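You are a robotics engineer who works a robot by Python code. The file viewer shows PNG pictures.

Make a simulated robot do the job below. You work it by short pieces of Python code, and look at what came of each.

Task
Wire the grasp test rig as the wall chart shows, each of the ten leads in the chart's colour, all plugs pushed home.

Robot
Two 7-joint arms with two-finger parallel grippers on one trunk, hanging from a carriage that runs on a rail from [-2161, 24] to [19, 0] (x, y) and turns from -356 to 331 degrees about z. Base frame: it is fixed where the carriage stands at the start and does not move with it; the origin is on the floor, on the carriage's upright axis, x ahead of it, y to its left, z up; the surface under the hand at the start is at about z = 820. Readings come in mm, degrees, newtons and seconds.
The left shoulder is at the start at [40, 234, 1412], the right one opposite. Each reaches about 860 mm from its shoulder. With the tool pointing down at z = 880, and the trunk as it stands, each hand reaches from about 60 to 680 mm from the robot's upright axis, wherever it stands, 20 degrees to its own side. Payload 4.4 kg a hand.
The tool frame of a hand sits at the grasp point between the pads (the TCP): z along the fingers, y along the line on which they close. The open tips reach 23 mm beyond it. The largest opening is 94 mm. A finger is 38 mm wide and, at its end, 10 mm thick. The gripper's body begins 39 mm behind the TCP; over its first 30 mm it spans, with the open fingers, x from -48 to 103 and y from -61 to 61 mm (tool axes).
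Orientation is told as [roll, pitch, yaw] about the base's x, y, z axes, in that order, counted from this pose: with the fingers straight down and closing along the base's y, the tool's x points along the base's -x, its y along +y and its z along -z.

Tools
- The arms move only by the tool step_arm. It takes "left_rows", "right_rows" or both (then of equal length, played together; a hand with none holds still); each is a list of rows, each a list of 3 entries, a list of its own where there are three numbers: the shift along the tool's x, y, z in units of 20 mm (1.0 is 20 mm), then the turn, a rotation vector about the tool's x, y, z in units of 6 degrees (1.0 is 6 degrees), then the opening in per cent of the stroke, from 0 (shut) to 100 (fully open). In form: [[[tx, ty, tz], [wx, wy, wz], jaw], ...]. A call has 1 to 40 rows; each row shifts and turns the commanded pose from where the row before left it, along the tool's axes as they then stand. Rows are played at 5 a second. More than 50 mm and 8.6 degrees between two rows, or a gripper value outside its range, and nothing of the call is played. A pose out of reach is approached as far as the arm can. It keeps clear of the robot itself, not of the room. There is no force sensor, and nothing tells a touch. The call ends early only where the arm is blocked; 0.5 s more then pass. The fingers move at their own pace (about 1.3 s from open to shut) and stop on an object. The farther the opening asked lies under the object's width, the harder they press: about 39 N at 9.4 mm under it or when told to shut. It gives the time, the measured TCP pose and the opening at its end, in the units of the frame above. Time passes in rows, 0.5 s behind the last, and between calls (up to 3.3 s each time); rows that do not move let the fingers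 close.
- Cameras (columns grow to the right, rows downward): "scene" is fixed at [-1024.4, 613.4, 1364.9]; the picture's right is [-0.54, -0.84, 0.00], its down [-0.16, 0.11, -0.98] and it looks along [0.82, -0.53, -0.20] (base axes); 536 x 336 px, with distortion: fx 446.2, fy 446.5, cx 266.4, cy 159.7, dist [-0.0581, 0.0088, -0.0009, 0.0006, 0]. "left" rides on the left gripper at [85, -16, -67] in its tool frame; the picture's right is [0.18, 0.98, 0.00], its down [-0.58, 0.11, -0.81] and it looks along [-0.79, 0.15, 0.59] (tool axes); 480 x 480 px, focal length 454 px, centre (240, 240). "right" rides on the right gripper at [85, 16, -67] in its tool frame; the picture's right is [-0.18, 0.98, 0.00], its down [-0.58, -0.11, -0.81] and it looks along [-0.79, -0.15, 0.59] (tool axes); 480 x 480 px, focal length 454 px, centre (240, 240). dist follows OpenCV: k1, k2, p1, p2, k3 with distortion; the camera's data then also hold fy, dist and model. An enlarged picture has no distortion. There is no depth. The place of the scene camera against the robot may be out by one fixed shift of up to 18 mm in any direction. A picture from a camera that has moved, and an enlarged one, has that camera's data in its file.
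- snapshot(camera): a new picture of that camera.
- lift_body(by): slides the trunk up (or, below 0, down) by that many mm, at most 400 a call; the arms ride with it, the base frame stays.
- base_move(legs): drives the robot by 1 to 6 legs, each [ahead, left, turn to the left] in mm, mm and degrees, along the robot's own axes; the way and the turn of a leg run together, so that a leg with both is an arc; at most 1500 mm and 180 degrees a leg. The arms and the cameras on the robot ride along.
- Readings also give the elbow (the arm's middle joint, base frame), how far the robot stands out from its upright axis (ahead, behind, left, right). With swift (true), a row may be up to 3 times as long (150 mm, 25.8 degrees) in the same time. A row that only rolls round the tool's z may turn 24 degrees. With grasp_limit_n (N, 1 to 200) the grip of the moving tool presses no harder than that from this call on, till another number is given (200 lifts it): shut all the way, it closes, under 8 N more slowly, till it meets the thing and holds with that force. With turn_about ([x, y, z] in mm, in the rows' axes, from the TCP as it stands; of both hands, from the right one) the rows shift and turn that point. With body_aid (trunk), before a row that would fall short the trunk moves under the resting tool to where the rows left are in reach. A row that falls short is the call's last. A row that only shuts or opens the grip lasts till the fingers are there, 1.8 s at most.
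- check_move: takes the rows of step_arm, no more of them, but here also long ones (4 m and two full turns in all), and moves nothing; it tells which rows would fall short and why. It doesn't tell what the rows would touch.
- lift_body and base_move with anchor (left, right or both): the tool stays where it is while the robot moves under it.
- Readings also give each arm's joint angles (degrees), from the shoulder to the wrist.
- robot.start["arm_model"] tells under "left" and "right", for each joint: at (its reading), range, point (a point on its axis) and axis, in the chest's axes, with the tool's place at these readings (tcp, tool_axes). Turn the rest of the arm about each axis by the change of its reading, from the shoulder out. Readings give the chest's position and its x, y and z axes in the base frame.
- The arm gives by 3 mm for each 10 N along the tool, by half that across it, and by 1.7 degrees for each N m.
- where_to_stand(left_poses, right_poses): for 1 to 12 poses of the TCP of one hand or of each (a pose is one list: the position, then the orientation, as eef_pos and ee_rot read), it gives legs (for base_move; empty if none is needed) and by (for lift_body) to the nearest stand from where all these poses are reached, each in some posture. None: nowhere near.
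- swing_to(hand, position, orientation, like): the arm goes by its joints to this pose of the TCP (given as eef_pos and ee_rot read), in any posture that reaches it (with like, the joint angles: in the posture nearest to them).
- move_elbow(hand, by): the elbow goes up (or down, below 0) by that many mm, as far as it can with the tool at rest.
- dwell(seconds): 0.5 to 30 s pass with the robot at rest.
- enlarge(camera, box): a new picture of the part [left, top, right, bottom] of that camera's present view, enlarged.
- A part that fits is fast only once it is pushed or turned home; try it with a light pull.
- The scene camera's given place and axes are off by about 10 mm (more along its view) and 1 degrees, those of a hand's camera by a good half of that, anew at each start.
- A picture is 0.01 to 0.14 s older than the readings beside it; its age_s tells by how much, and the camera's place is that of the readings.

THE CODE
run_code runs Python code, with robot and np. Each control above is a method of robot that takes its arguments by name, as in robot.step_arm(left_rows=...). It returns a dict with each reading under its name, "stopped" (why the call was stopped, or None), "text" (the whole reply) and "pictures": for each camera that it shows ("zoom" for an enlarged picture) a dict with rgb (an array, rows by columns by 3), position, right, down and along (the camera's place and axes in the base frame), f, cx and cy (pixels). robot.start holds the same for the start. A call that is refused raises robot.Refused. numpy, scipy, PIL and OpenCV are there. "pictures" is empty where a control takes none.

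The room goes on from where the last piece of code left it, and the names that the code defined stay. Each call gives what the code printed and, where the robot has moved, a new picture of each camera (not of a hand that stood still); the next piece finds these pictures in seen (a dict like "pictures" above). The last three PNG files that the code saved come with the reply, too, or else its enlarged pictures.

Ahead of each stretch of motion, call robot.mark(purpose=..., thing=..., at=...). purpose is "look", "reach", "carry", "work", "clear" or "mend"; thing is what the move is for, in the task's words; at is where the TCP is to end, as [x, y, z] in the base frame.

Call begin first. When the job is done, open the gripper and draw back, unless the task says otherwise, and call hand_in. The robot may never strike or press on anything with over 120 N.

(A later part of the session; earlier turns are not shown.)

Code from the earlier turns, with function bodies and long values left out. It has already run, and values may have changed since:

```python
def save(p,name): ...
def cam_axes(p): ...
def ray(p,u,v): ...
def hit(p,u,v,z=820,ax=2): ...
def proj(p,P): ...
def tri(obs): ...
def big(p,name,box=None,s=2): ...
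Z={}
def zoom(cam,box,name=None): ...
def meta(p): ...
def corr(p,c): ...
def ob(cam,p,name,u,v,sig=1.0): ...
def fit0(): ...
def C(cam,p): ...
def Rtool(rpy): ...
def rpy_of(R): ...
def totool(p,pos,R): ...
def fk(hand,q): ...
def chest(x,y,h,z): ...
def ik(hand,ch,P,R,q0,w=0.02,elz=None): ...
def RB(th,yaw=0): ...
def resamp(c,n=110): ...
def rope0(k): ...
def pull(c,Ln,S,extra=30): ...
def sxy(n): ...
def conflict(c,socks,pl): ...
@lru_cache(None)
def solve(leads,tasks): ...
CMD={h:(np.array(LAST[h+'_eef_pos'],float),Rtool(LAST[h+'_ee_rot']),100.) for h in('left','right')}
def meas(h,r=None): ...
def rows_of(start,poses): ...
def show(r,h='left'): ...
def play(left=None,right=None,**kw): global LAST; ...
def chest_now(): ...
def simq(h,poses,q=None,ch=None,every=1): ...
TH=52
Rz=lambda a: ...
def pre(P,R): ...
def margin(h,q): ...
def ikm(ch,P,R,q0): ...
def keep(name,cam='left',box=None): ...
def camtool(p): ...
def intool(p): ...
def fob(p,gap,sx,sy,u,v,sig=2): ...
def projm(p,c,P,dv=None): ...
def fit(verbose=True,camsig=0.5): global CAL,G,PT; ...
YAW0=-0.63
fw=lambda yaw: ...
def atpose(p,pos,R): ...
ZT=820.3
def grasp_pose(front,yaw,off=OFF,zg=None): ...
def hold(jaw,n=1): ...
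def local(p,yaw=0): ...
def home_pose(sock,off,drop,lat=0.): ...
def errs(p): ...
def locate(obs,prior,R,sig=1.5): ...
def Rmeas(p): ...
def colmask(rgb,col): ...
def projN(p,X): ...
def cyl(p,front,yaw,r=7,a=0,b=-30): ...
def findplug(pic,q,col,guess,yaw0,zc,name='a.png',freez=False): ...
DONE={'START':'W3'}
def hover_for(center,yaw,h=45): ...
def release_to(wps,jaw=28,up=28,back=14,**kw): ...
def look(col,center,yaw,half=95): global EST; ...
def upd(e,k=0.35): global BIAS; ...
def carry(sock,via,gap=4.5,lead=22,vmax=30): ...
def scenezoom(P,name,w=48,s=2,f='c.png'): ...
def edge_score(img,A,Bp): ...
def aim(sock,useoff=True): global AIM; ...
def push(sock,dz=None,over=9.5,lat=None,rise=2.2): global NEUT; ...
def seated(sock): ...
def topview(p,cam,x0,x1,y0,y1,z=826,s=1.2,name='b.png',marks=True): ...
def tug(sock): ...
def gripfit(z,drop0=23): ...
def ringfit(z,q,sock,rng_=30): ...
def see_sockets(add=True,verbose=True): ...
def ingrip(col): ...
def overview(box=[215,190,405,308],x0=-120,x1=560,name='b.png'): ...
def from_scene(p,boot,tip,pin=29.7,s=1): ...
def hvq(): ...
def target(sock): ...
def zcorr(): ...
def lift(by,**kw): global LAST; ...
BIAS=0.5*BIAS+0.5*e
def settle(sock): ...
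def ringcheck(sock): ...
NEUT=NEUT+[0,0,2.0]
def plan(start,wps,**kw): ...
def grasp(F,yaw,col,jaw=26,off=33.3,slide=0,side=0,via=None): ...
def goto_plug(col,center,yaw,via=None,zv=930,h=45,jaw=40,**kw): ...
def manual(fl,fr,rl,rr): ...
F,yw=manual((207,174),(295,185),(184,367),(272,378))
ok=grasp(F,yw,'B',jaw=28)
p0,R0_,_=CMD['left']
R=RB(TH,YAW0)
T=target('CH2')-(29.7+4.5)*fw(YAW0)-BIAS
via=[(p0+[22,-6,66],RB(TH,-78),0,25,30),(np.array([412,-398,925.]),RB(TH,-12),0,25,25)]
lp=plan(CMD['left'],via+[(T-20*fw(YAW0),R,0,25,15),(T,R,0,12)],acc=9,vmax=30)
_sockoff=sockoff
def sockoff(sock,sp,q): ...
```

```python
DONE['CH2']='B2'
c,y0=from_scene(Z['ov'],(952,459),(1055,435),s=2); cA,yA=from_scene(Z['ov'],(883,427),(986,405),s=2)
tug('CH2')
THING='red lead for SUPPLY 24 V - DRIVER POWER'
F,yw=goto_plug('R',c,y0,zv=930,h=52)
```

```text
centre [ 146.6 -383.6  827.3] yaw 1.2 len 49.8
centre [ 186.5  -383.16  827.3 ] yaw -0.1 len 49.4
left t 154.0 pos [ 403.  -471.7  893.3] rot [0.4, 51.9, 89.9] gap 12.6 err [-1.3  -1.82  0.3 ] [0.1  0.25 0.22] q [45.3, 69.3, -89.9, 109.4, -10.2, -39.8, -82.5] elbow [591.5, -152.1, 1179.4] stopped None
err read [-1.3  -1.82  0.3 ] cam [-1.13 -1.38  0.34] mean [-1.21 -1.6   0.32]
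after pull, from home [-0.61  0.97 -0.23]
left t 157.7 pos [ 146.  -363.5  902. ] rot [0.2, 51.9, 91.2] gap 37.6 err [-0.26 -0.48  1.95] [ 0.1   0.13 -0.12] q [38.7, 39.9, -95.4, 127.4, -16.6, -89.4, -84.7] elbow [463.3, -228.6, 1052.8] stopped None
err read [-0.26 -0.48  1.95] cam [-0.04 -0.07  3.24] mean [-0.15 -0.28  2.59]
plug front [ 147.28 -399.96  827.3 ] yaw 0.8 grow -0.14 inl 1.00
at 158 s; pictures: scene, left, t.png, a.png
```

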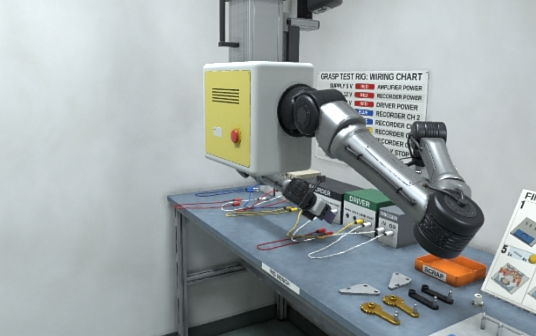

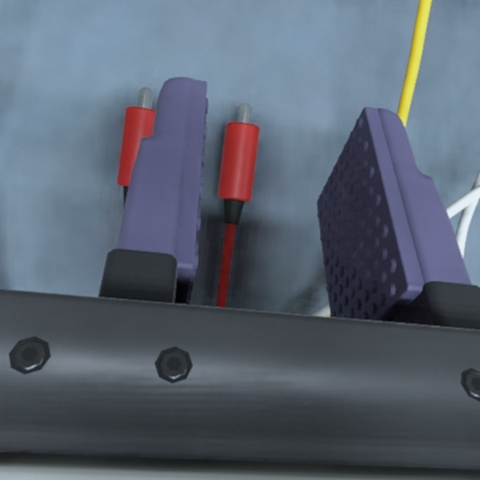

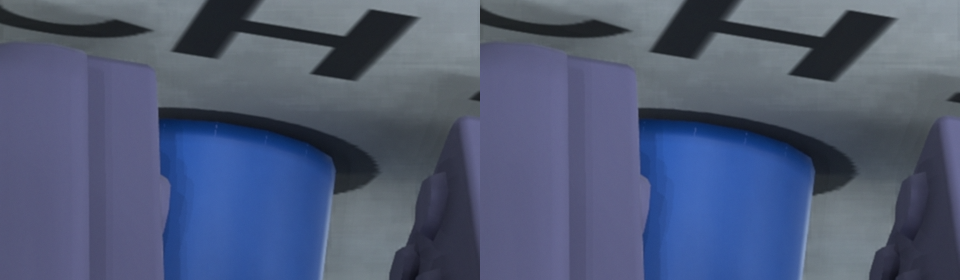

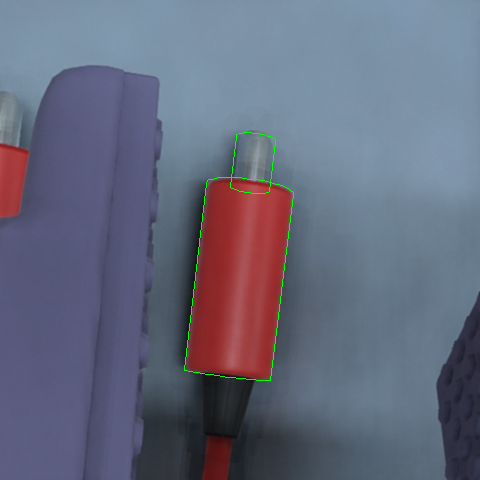

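```python
if grasp(F,yw,'R',jaw=26):
    THING='red lead plug'; p0,R0_,_=CMD['left']
    carry('DPOW',[(p0+[4,-22,40],RB(TH,0),0,22,22)],lead=22); print(zcorr()); lat=ringcheck('DPOW')
```

```text
left t 159.9 pos [ 145.4 -367.2  848.9] rot [0.0, 52.1, 91.2] gap 11.9 err [-1.51 -0.55  1.32] [-0.1  -0.    0.39] q [35.7, 38.1, -96.7, 118.5, -20.4, -83.3, -81.1] elbow [458.6, -216.7, 1037.9] stopped None
err read [-1.51 -0.55  1.32] cam [-0.39  0.17  2.2 ] mean [-0.95 -0.19  1.76]
{'off': 33.28, 'drop': 22.35, 'col': 'R', 'pin': 8.5, 'gap': 11.9, 'side': 20.7}
left t 162.1 pos [ 178.9 -456.6  891.7] rot [0.2, 51.7, 89.8] gap 11.5 err [ 0.24 -0.98  1.07] [0.3  0.12 0.27] q [45.5, 42.7, -92.3, 116.1, -8.2, -73.1, -86.3] elbow [481.1, -247.9, 1086.0] stopped None
err read [ 0.24 -0.98  1.07] cam [-0.    0.67  1.45] mean [ 0.12 -0.16  1.26]
aim lat 0.23 togo 12.87 dz(read) -0.46 dz(scene) 0.69 tilt 0.0 ring offset [-0.25  0.75] 89
-0.53933474797431
ring seen at [-0.2  -0.29  0.  ] score 53 scale 1.01 -> lat 0.43 togo 13.16
at 162 s; pictures: scene, left, b.png, c.png, a.png
```

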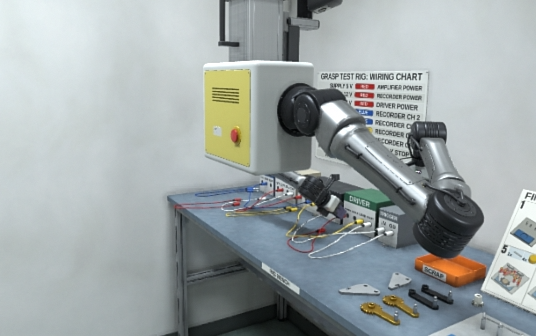

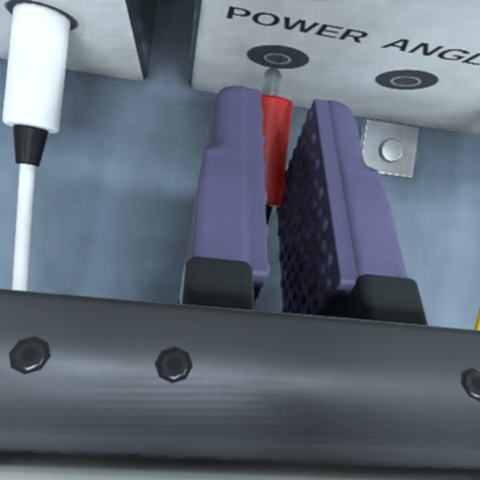

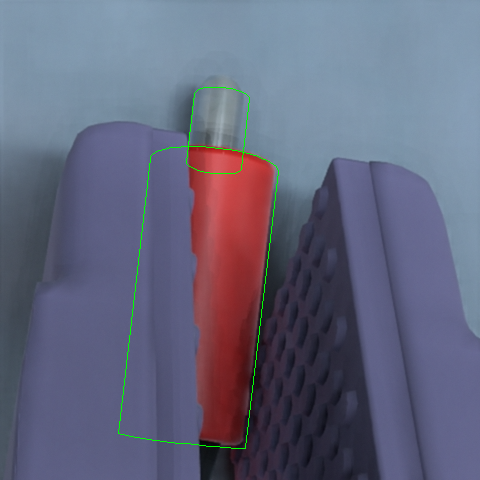

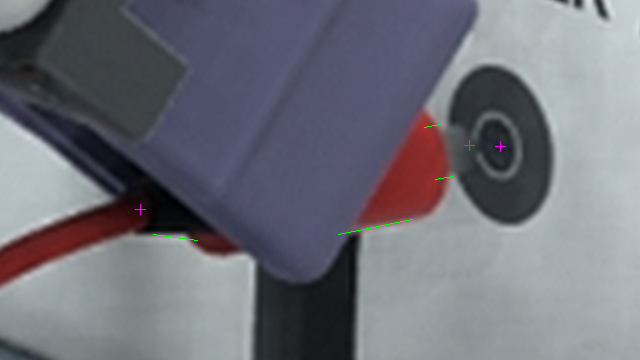

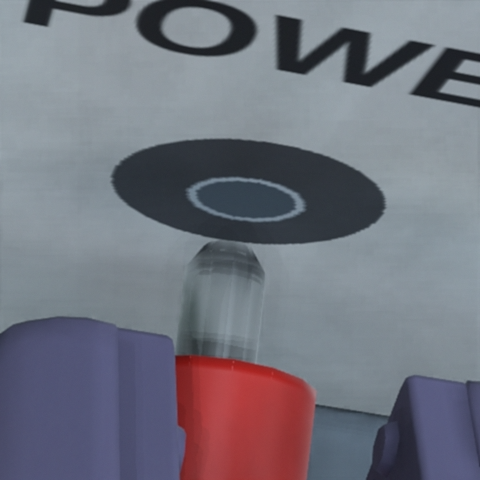

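```python
push('DPOW',dz=-0.15,lat=0.5,over=7.8,rise=2.8)
p=keep('ov','scene',[262,205,352,261]); big(p,'b.png',s=2)
```

```text
left t 163.6 pos [ 178.  -469.7  892.4] rot [0.2, 51.7, 89.8] gap 11.4 err [ 0.07  6.58 -1.11] [1.3  0.11 0.27] q [46.5, 41.9, -91.7, 113.9, -7.0, -71.6, -86.9] elbow [478.7, -253.9, 1087.9] stopped None
err read [ 0.07  6.58 -1.11] cam [-0.21  8.87 -1.41] mean [-0.07  7.73 -1.26]
from home [-0.55  0.09 -0.1 ] give 7.9
at 164 s; pictures: scene, left, a.png, c.png, b.png
```

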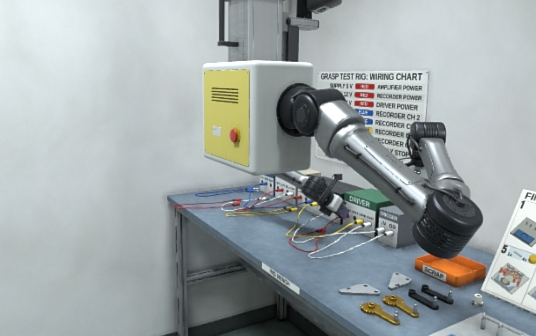

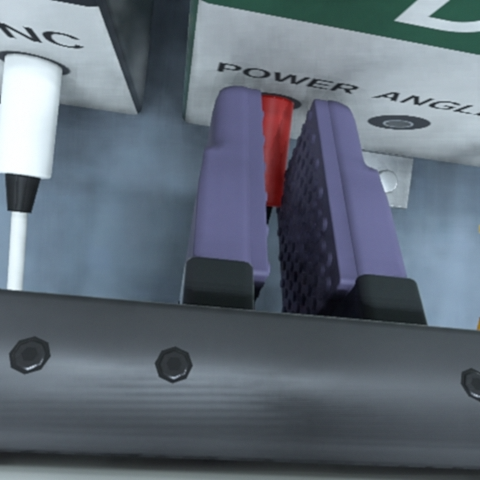

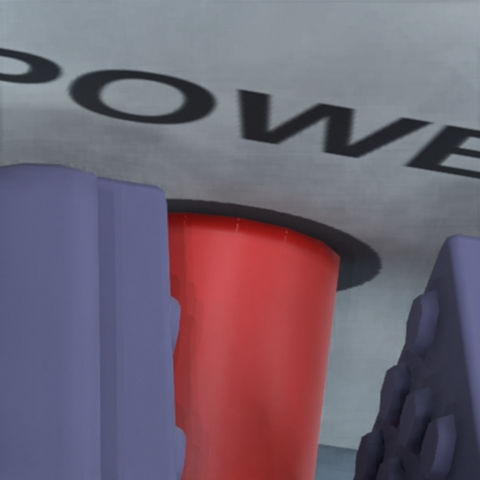

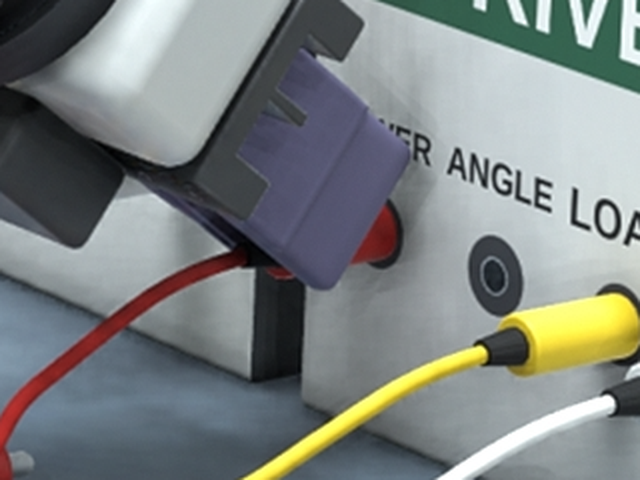

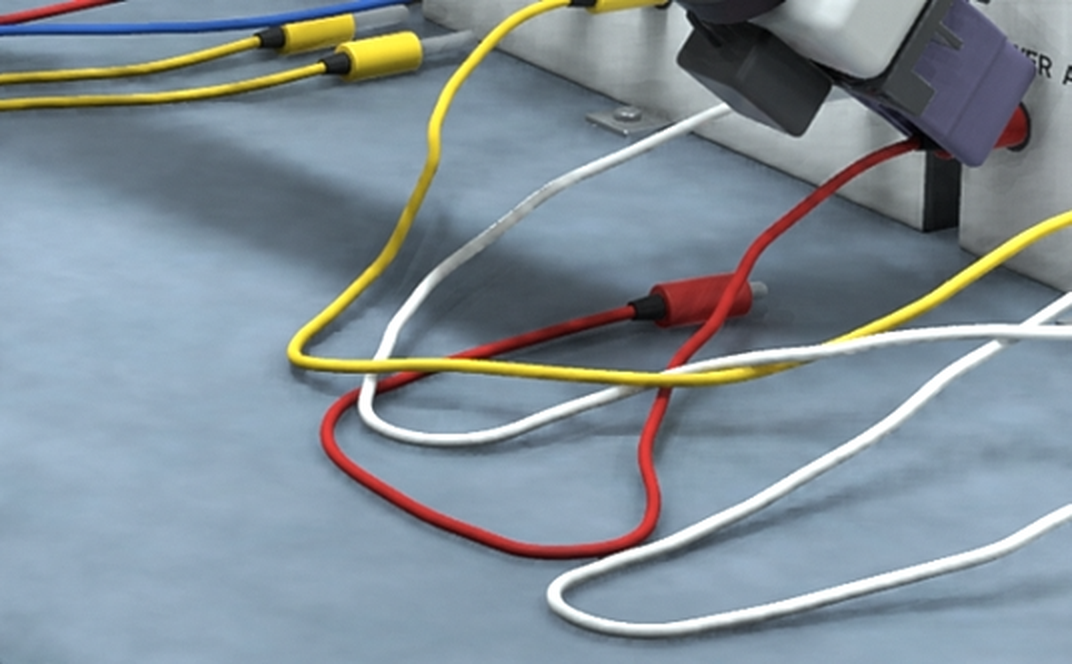

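```python
DONE['DPOW']='R3'
c,y0=from_scene(Z['ov'],(632,313),(767,289),s=2)
tug('DPOW')
THING='red lead, second plug'
hv,hR=hover_for(c,y0,50)
F,yw=goto_plug('R',c,y0,h=50,via=[(np.array([186,-400,922.]),RB(TH,y0/2),40,30,25)])
```

```text
centre [ 188.48 -383.85  827.3 ] yaw -4.1 len 50.8
left t 164.3 pos [ 178.  -469.6  892.5] rot [-0.1, 52.1, 89.6] gap 11.4 err [-0.05 -4.12  1.52] [-0.1  -0.06  0.31] q [46.1, 42.0, -91.8, 114.2, -7.4, -72.0, -86.9] elbow [479.2, -253.8, 1088.3] stopped None
err read [-0.05 -4.12  1.52] cam [-0.03 -2.06  1.09] mean [-0.04 -3.09  1.31]
after pull, from home [-0.4   0.07 -0.06]
left t 166.9 pos [ 189.8 -364.7  897.2] rot [0.4, 51.8, 86.5] gap 37.8 err [-0.26 -1.52 -0.38] [0.22 0.23 0.26] q [40.1, 48.9, -97.4, 128.9, -17.8, -78.3, -84.6] elbow [514.1, -206.2, 1087.5] stopped None
err read [-0.26 -1.52 -0.38] cam [-1.38 -0.44  2.14] mean [-0.82 -0.98  0.88]
plug front [ 187.38 -400.45  827.3 ] yaw -5.6 grow -0.21 inl 1.00
at 167 s; pictures: scene, left, t.png, a.png
```

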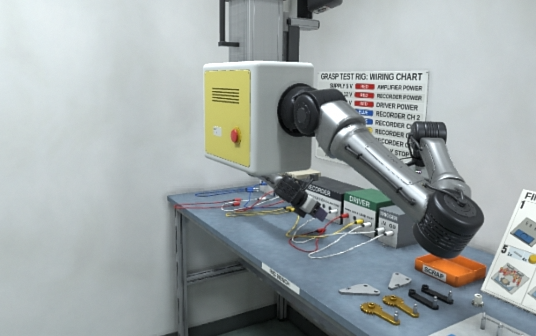

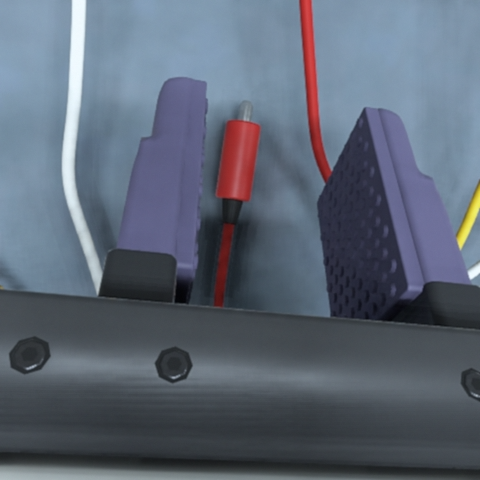

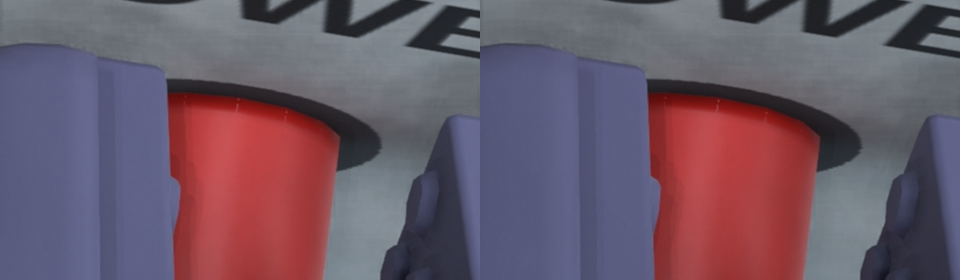

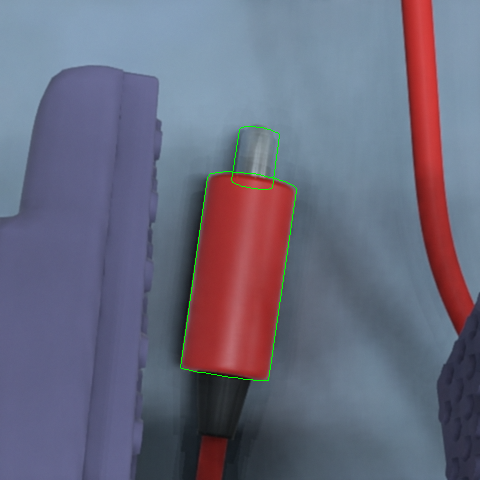

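```python
if grasp(F+[0.5,0,0],yw,'R',jaw=25):
    THING='red lead plug'; p0,R0_,_=CMD['left']; R=RB(TH,YAW0); T=np.array([440,-425,975.])
    lp=plan(CMD['left'],[(p0+[4,-20,50],R0_,0,24,25),(np.array([215,-435,985.]),R,0,28,50),(T,R,0,28)],acc=8,vmax=28)
    t=robot.check_move(left_rows=rows_of(CMD['left'],lp))['text']; print(t)
    if t.startswith('every'):
        robot.mark(purpose='carry',thing='red lead plug to SUPPLY 24 V',at=T.tolist())
        play(left=lp); p=keep('ov','scene',[245,170,375,275]); big(p,'a.png',s=2)
```

```text
left t 169.2 pos [ 190.8 -365.9  849.2] rot [0.3, 51.8, 85.0] gap 12.4 err [-0.67  1.05  1.32] [0.22 0.17 0.33] q [37.2, 46.9, -98.6, 120.7, -22.2, -72.3, -81.6] elbow [505.7, -207.0, 1074.5] stopped None
err read [-0.67  1.05  1.32] cam [-2.43  1.32  3.34] mean [-1.55  1.18  2.33]
{'off': 34.48, 'drop': 22.2, 'col': 'R', 'pin': 8.5, 'gap': 12.4, 'side': 19.2}
every row is in reach
left t 173.1 pos [ 439.7 -424.4  974.4] rot [0.4, 51.7, 90.1] gap 12.4 err [-0.3  0.6 -0.6] [0.3  0.25 0.42] q [48.3, 84.3, -88.6, 123.1, -3.3, -38.3, -87.7] elbow [618.5, -86.7, 1251.2] stopped None
at 173 s; pictures: scene, left, b.png, a.png
```

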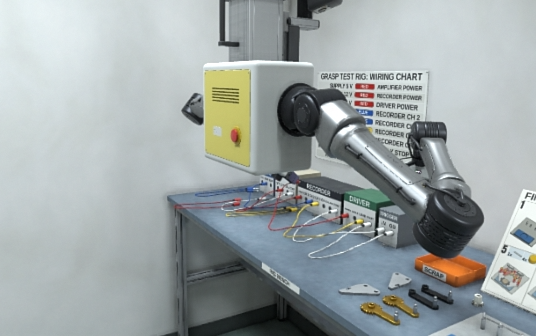

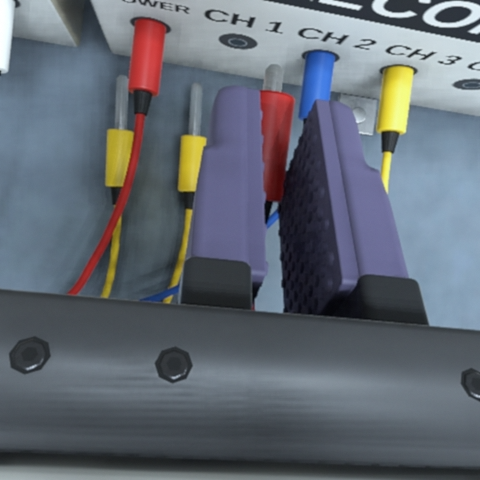

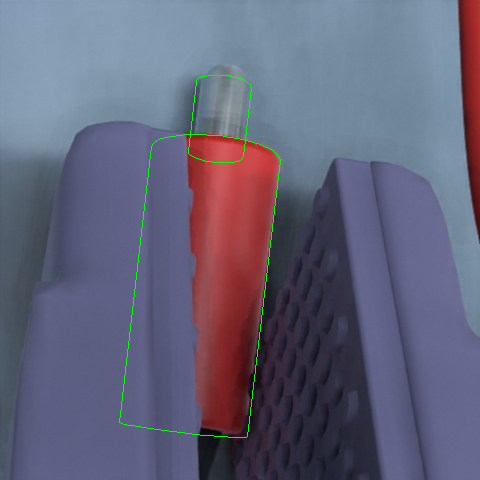

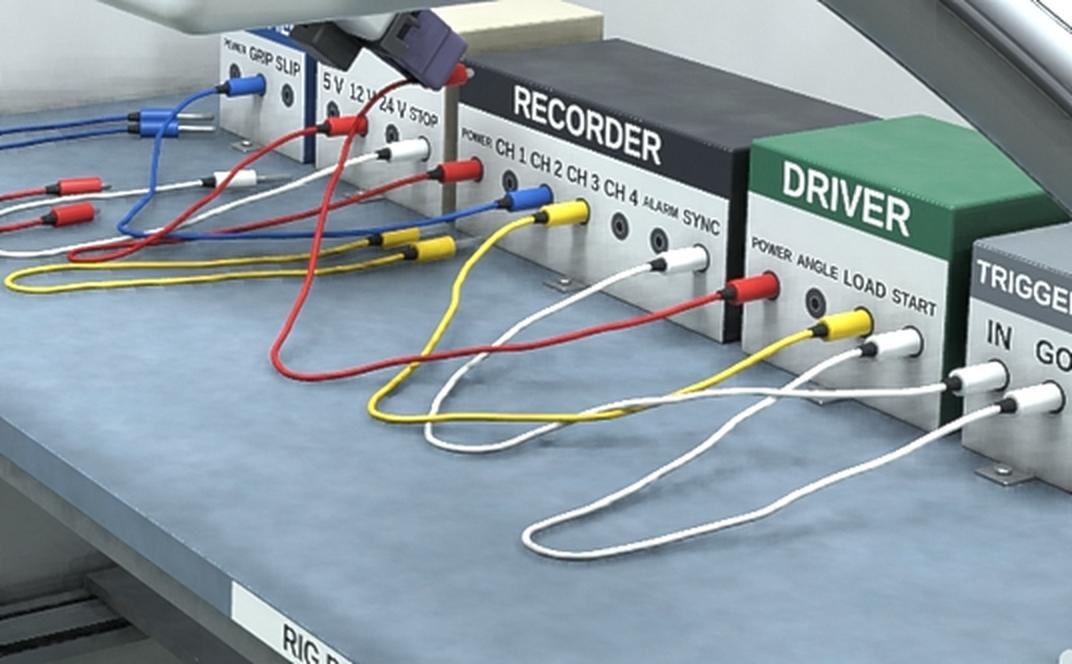

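```python
ingrip('R'); BIAS=0.6*BIAS+0.4*np.array([0,1.3,1.2]); print(BIAS)
carry('V24',[(np.array([575,-428,945.]),RB(TH,YAW0),0,28,30)],lead=16); print(zcorr()); ingrip('R'); lat=ringcheck('V24')
```

```text
err read [-0.3  0.6 -0.6] cam [ 0.32  0.56 -1.37] mean [ 0.01  0.58 -0.99]
{'off': 34.48, 'drop': 22.05, 'col': 'R', 'pin': 8.5, 'gap': 12.4, 'side': 19.8}
[-0.21  0.31  1.33]
left t 175.7 pos [ 587.3 -459.2  890.5] rot [0.4, 51.7, 90.1] gap 12.4 err [-1.84  0.6  -0.21] [0.3  0.25 0.42] q [41.1, 79.5, -86.7, 89.6, -38.3, -11.9, -53.1] elbow [610.9, -103.5, 1224.3] stopped None
err read [-1.84  0.6  -0.21] cam [-2.64  2.97  0.63] mean [-2.24  1.78  0.21]
aim lat -2.04 togo 14.45 dz(read) -1.12 dz(scene) -1.02 tilt 0.9 ring offset [0.  0.4] 59
-1.3632101419247922
err read [-1.84  0.6  -0.21] cam [-2.64  2.97  0.63] mean [-2.24  1.78  0.21]
{'off': 34.56, 'drop': 22.2, 'col': 'R', 'pin': 8.5, 'gap': 12.4, 'side': 19.4}
ring seen at [-0.48  0.34  0.  ] score 62 scale 1.01 -> lat -1.57 togo 14.11
at 176 s; pictures: scene, left, c.png, b.png, a.png
```

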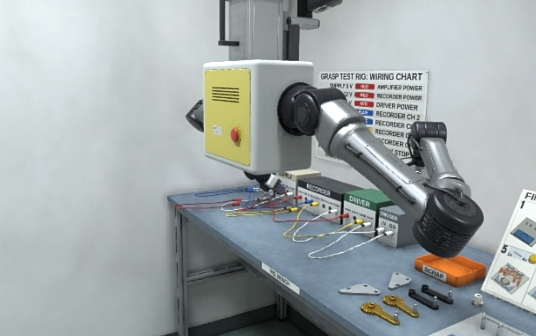

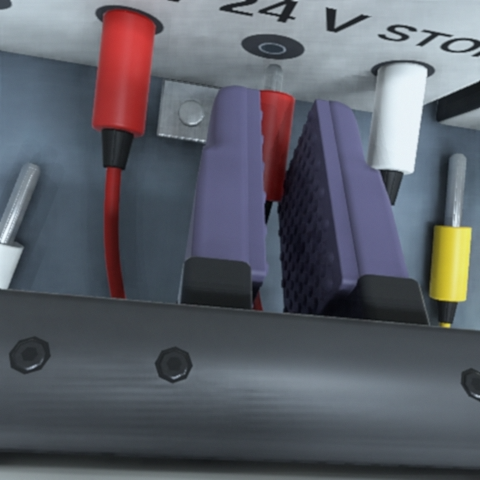

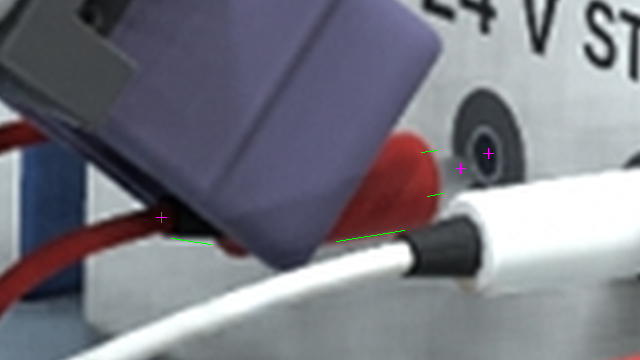

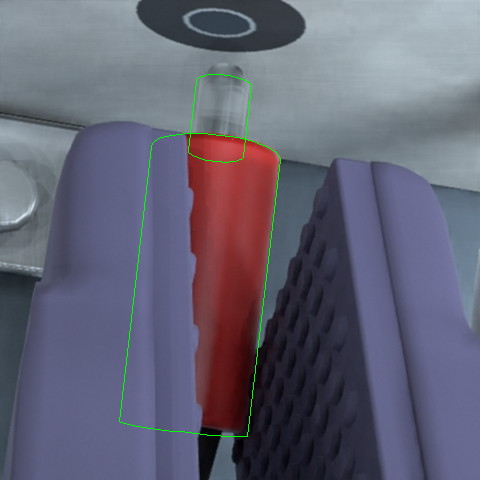

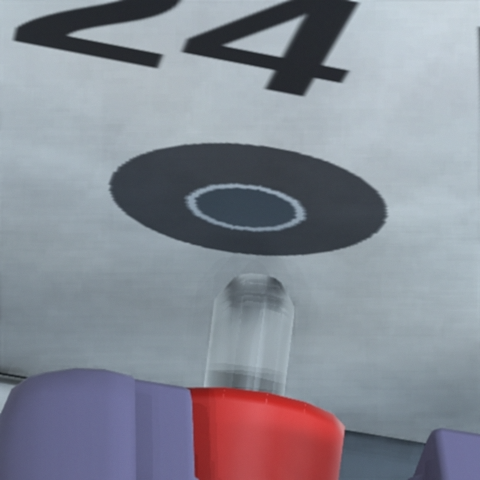

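```python
AIM['togo']=14.1
push('V24',dz=-1.7,lat=-1.35,over=7.5,rise=2.8)
p=keep('ov','scene',[225,185,325,247]); big(p,'b.png',s=2)
```

```text
left t 177.4 pos [ 589.8 -472.1  892.4] rot [0.4, 51.8, 89.4] gap 12.1 err [-0.46  9.31 -2.7 ] [ 1.18  0.23 -0.29] q [42.9, 78.0, -86.8, 87.0, -36.9, -9.9, -54.8] elbow [609.3, -114.9, 1219.1] stopped None
err read [-0.46  9.31 -2.7 ] cam [-1.8   9.65 -3.58] mean [-1.13  9.48 -3.14]
from home [ 0.34  0.48 -0.23] give 7.7
at 177 s; pictures: scene, left, a.png, c.png, b.png
```

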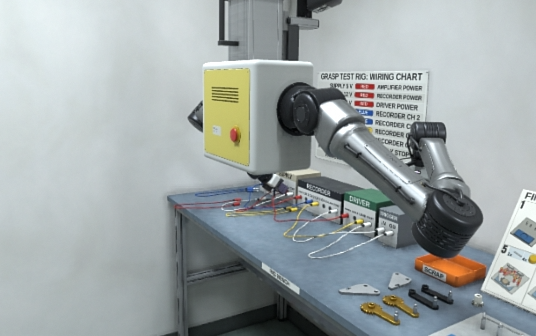

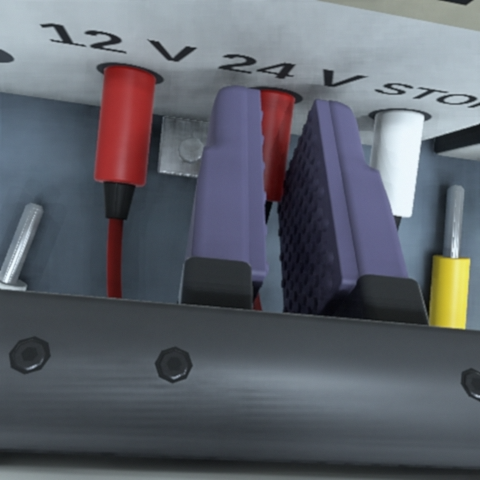

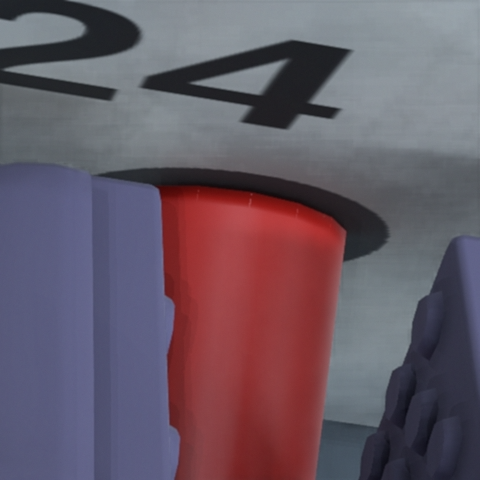

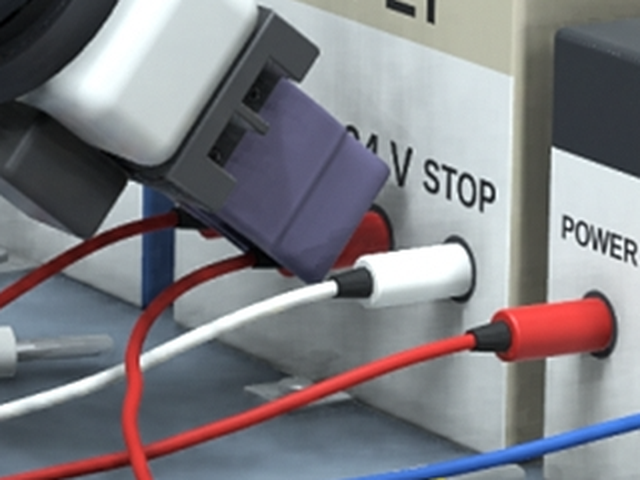

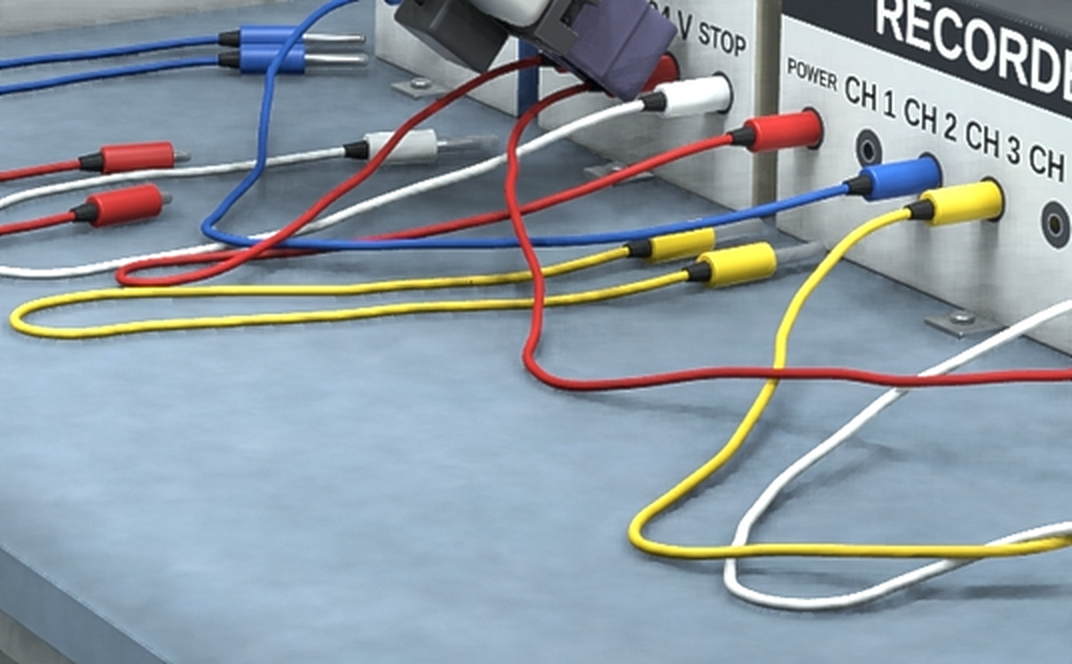

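```python
p0,R,_=CMD['left']; f=fw(YAW0); up=np.array([0,0,1.6])
robot.mark(purpose='work',thing='red lead plug into SUPPLY 24 V',at=NEUT.tolist())
play(left=[(p0-4*f+up,R,0),(p0-2*f+up,R,0),(p0+0.5*f+up,R,0)]); NEUT=NEUT+[0,0,1.4]
seated('V24')
```

```text
left t 178.1 pos [ 588.9 -471.7  893.6] rot [0.3, 52.0, 89.3] gap 12.1 err [-1.35 10.21 -3.1 ] [ 0.98  0.17 -0.31] q [42.6, 78.1, -86.4, 87.0, -37.3, -9.5, -54.6] elbow [611.9, -110.3, 1220.9] stopped None
err read [-1.35 10.21 -3.1 ] cam [-1.08 10.47 -3.35] mean [-1.22 10.34 -3.22]
from home [0.25 0.84 1.28] give 8.6
at 178 s; pictures: scene, a.png, c.png
```

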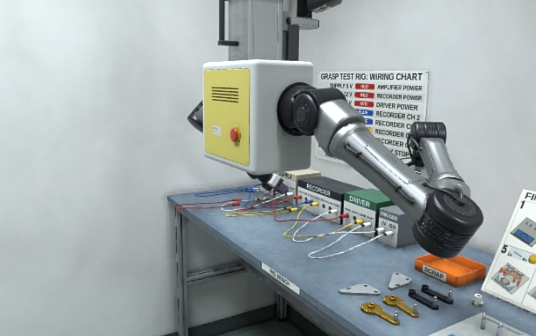

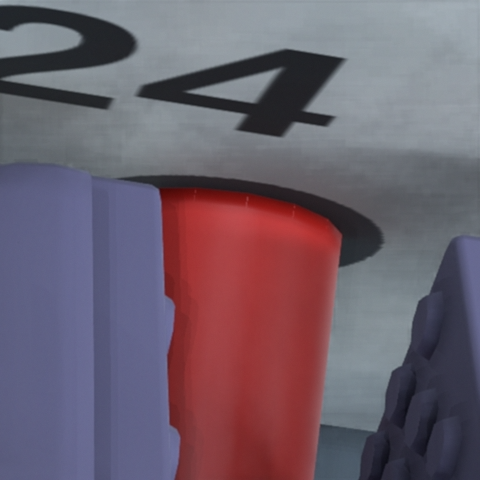

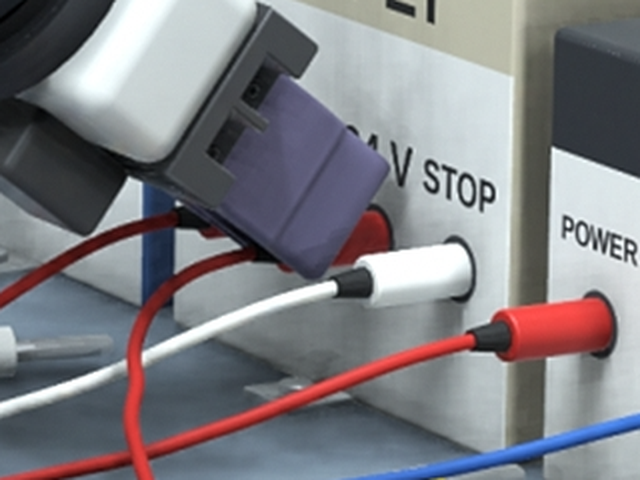

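```python
DONE['V24']='R3'
c,y0=from_scene(Z['ov'],(688,274),(822,248),s=2)
tug('V24')
THING='yellow lead for DRIVER ANGLE - RECORDER CH 4'
F,yw=goto_plug('Y',c,y0,zv=932,h=63)
p=keep('ovz','scene',[262,185,322,222]); big(p,'c.png',s=2)
```

```text
centre [ 455.91 -450.62  827.3 ] yaw 2.3 len 67.5
left t 179.1 pos [ 588.5 -471.7  893.7] rot [0.1, 51.7, 89.5] gap 12.1 err [-1.87 -0.79 -0.31] [0.3  0.06 0.05] q [43.3, 78.3, -87.6, 87.7, -35.7, -10.5, -55.9] elbow [609.3, -110.4, 1220.8] stopped None
err read [-1.87 -0.79 -0.31] cam [-1.68 -1.45 -1.32] mean [-1.78 -1.12 -0.82]
after pull, from home [-0.19  0.38  1.  ]
left t 181.8 pos [ 452.4 -431.1  910.2] rot [-0.1, 51.7, 92.3] gap 37.1 err [-2.89 -0.86 -0.77] [ 0.3  -0.05  0.08] q [49.2, 78.1, -97.4, 113.7, -15.6, -38.8, -74.5] elbow [612.7, -117.2, 1226.6] stopped None
err read [-2.89 -0.86 -0.77] cam [-1.75  1.06  0.57] mean [-2.32  0.1  -0.1 ]
plug front [ 457.02 -466.07  827.3 ] yaw 2.6 grow -0.07 inl 1.00
at 182 s; pictures: scene, left, t.png, a.png, c.png
```

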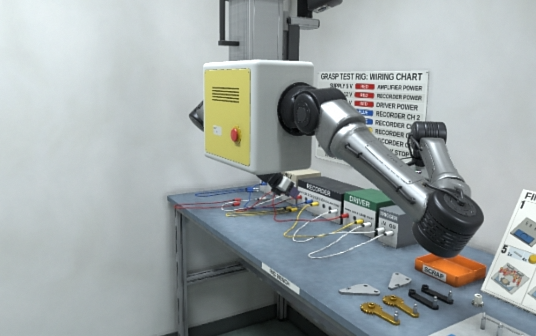

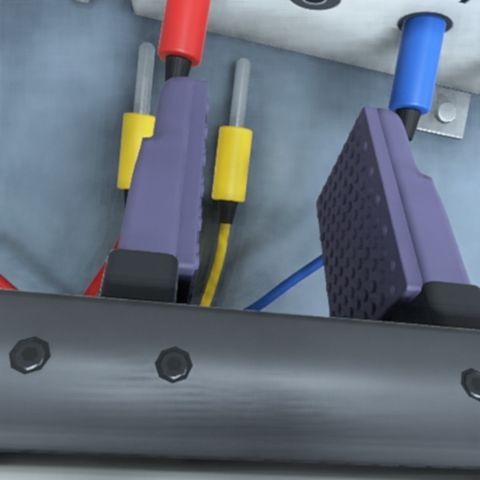

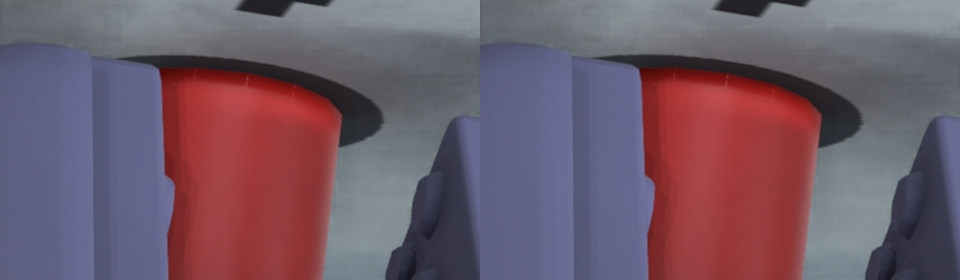

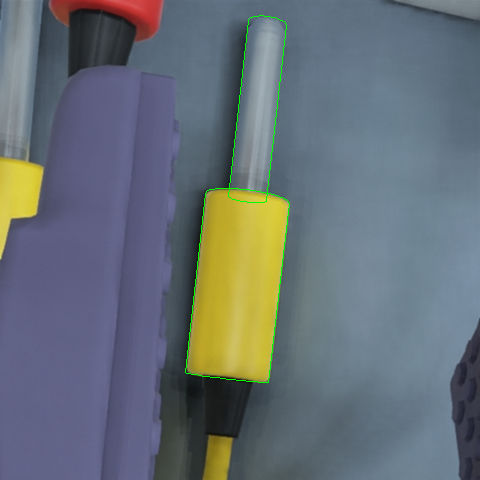

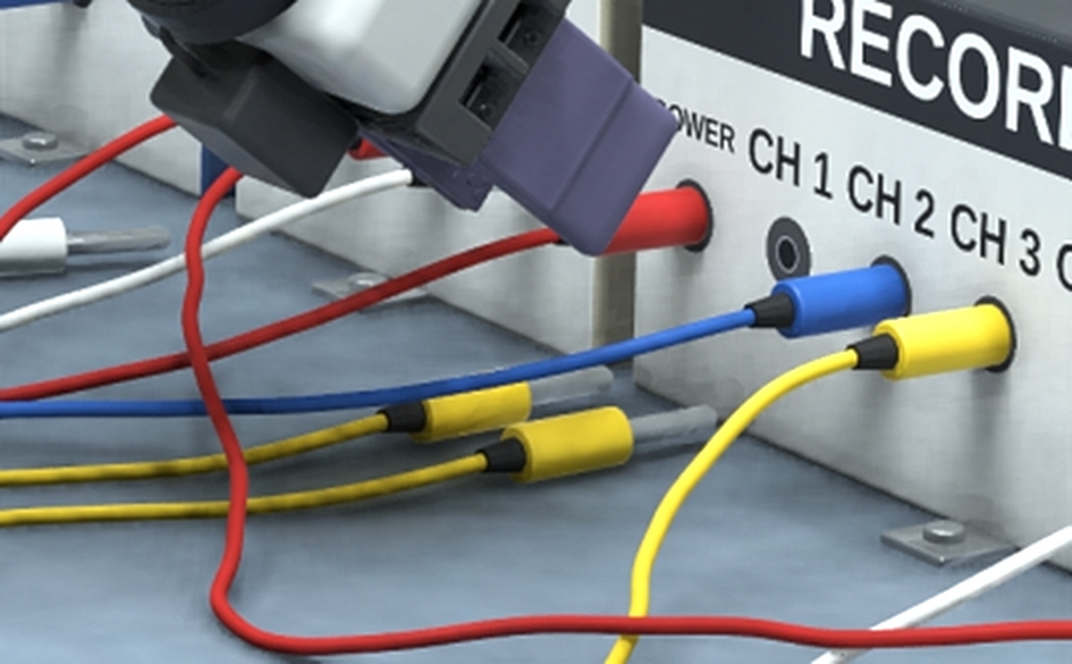

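```python
if grasp(F+[-0.8,0,0],yw,'Y',jaw=24):
    THING='yellow lead plug'; p0,R0_,_=CMD['left']
    carry('CH4',[(p0+[-4,14,95],RB(TH,1),0,25,35),(np.array([335,-405,940.]),RB(TH,YAW0),0,30,35)],lead=18); print(zcorr()); ingrip('Y')
```

```text
left t 184.2 pos [ 454.2 -433.4  849.1] rot [-0.1, 51.7, 92.3] gap 12.3 err [-1.46 -0.36  0.63] [ 0.3  -0.05 -0.23] q [45.9, 71.5, -100.1, 104.4, -25.3, -38.1, -64.5] elbow [595.2, -140.3, 1188.8] stopped None
err read [-1.46 -0.36  0.63] cam [-2.04  1.02  2.06] mean [-1.75  0.33  1.35]
{'off': 32.72, 'drop': 22.05, 'col': 'Y', 'pin': 29.7, 'gap': 12.3, 'side': 19.1}
left t 187.3 pos [ 322.9 -436.1  892.6] rot [0.7, 51.8, 90.1] gap 12.3 err [-2.14  0.89  1.39] [0.2  0.43 0.18] q [49.8, 63.2, -100.0, 118.6, -13.2, -55.9, -78.2] elbow [571.9, -184.4, 1166.2] stopped None
err read [-2.14  0.89  1.39] cam [-3.21  0.7   3.25] mean [-2.67  0.8   2.32]
aim lat -1.73 togo 34.74 dz(read) 1.48 dz(scene) 1.28 tilt -0.9 ring offset [0.5  0.25] 93
-0.0045124146612806615
err read [-2.14  0.89  1.39] cam [-3.21  0.7   3.25] mean [-2.67  0.8   2.32]
{'off': 32.8, 'drop': 22.2, 'col': 'Y', 'pin': 29.7, 'gap': 12.3, 'side': 19.6}
at 187 s; pictures: scene, left, c.png, b.png
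```

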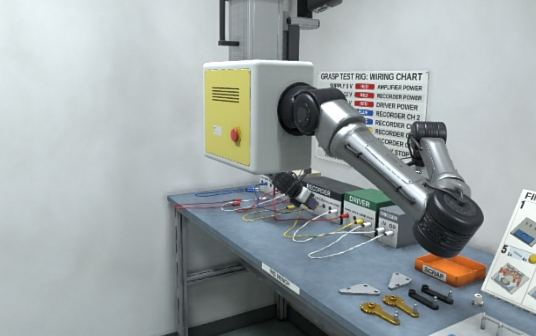

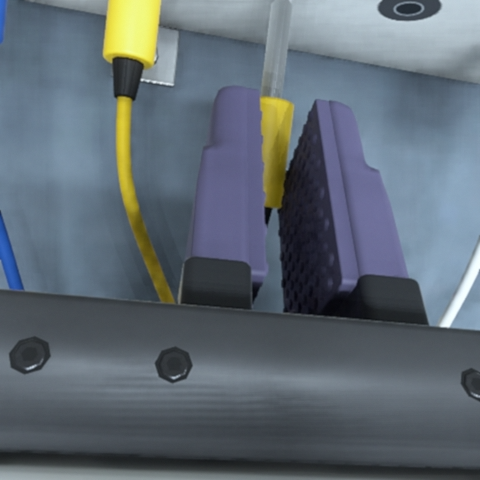

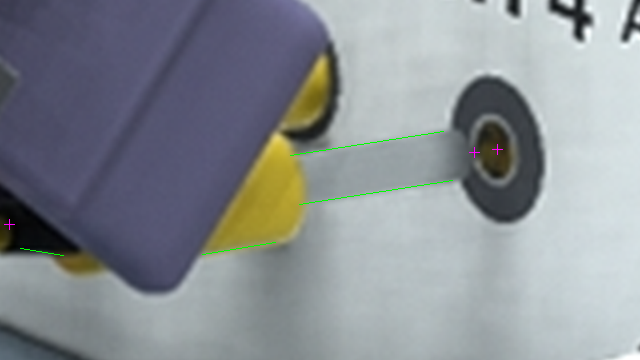

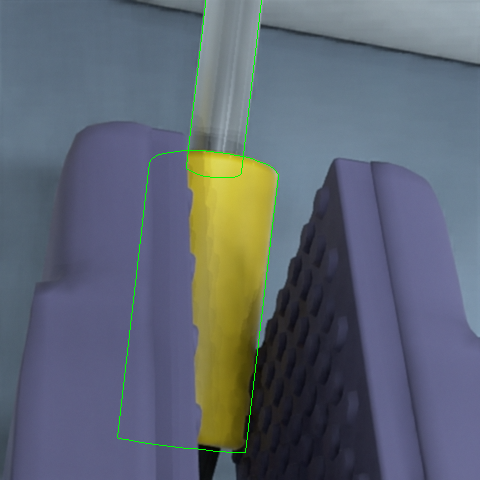

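```python
lat=ringcheck('ALARM')
if abs(lat-AIM['lat'])<1.6:
    push('CH4',dz=0.45,lat=0.9*(0.6*lat+0.4*AIM['lat']),over=8)
    p=keep('ov','scene',[225,185,325,247]); big(p,'b.png',s=2)
```

```text
ring seen at [-0.79 -1.1   0.  ] score 42 scale 1.01 -> lat -0.94 togo 35.84
left t 189.4 pos [ 322.9 -472.7  892.2] rot [0.4, 51.6, 89.8] gap 12.2 err [-2.8   7.04 -0.78] [1.41 0.23 0.11] q [54.0, 60.7, -100.8, 113.4, -9.1, -52.3, -79.6] elbow [561.5, -204.0, 1162.9] stopped None
err read [-2.8   7.04 -0.78] cam [-2.67  8.56 -0.35] mean [-2.74  7.8  -0.56]
from home [-0.75 -1.07  0.22] give 7.0
at 189 s; pictures: scene, left, a.png, c.png, b.png
```

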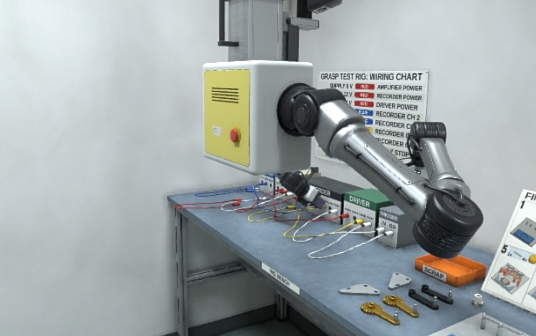

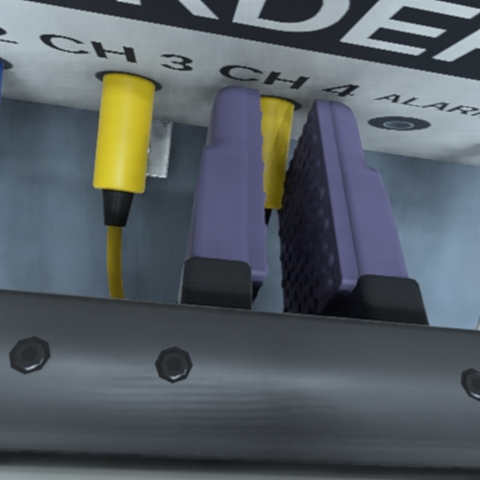

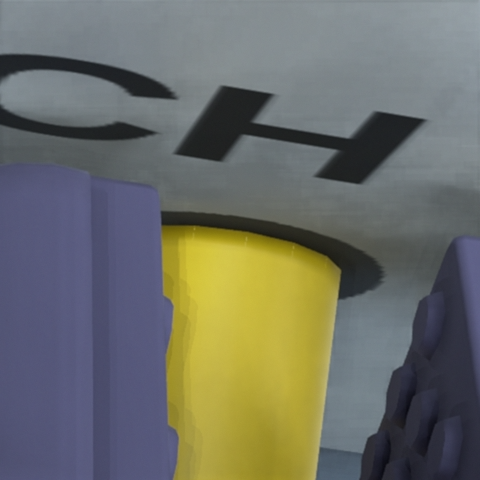

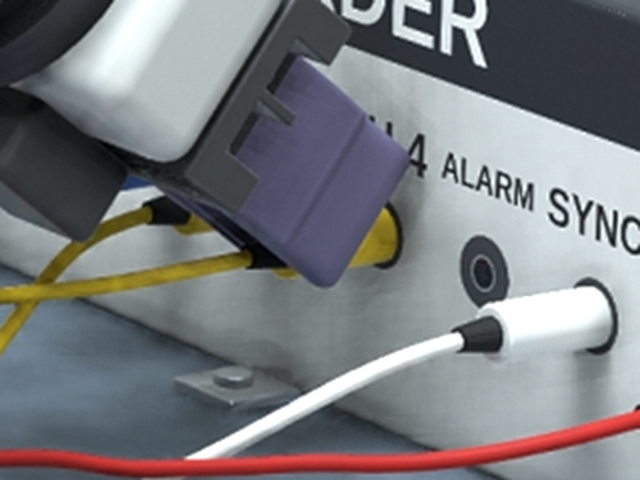

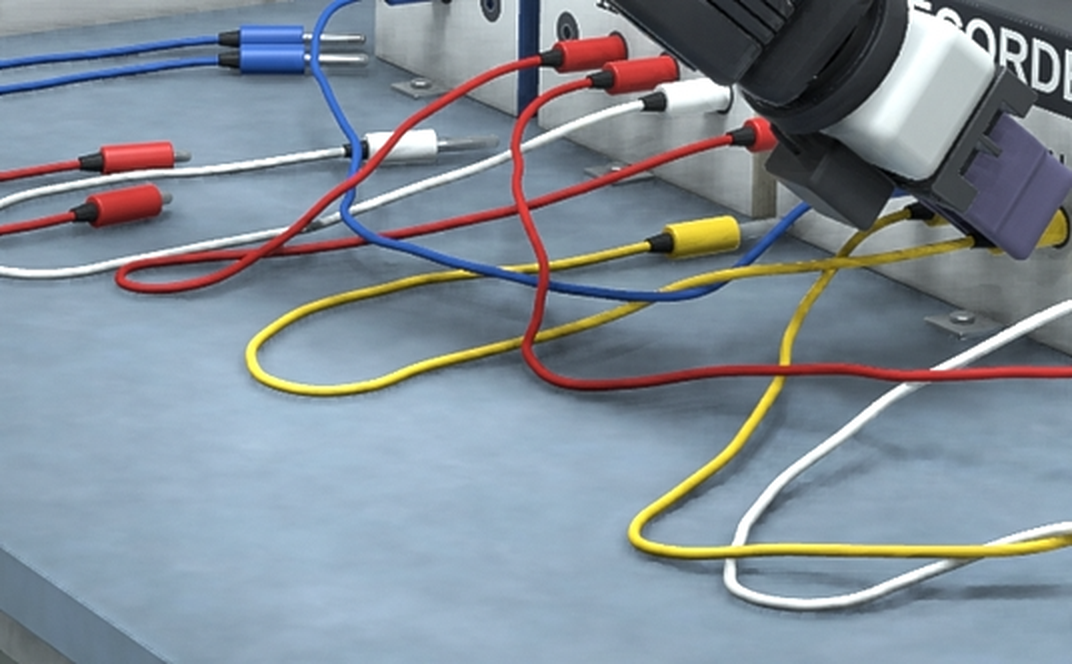

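```python
DONE['CH4']='Y1'
c,y0=from_scene(Z['ov'],(649,245),(783,224),s=2)
tug('CH4')
THING='yellow lead, second plug'
hv,hR=hover_for(c,y0,66); hv=hv-BIAS+[0,4,0]; p=CMD['left'][0]
robot.mark(purpose='reach',thing=THING,at=hv.tolist())
play(left=release_to([(np.array([380,-440,935.]),RB(TH,0),44,40,40),(hv+[-20,0,18],hR,44,36,15),(hv,hR,44,25)],acc=10))
F,yw=look('Y',c,y0)
p=keep('ovz','scene',[255,180,315,217]); big(p,'c.png',s=2)
```

```text
centre [ 495.07 -459.82  827.3 ] yaw -2.1 len 64.8
left t 190.4 pos [ 323.1 -472.4  892.3] rot [0.6, 52.1, 89.5] gap 12.2 err [-2.72 -3.66  1.34] [-0.1   0.37 -0.34] q [53.3, 61.0, -100.6, 113.7, -10.3, -52.5, -79.1] elbow [563.7, -201.8, 1168.8] stopped None
err read [-2.72 -3.66  1.34] cam [-2.21 -1.06  1.67] mean [-2.46 -2.36  1.5 ]
after pull, from home [-0.36 -0.23  0.27]
left t 193.5 pos [ 494.7 -433.4  916.1] rot [0.1, 51.7, 88.3] gap 41.0 err [-2.09  1.97  1.63] [0.3  0.05 0.34] q [50.7, 81.7, -97.5, 108.5, -19.4, -26.4, -73.0] elbow [617.1, -99.4, 1239.9] stopped None
err read [-2.09  1.97  1.63] cam [-2.35  0.5   1.74] mean [-2.22  1.23  1.69]
plug front [ 495.84 -475.04  827.3 ] yaw -1.7 grow -0.06 inl 0.94
at 193 s; pictures: scene, left, t.png, a.png, c.png
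```

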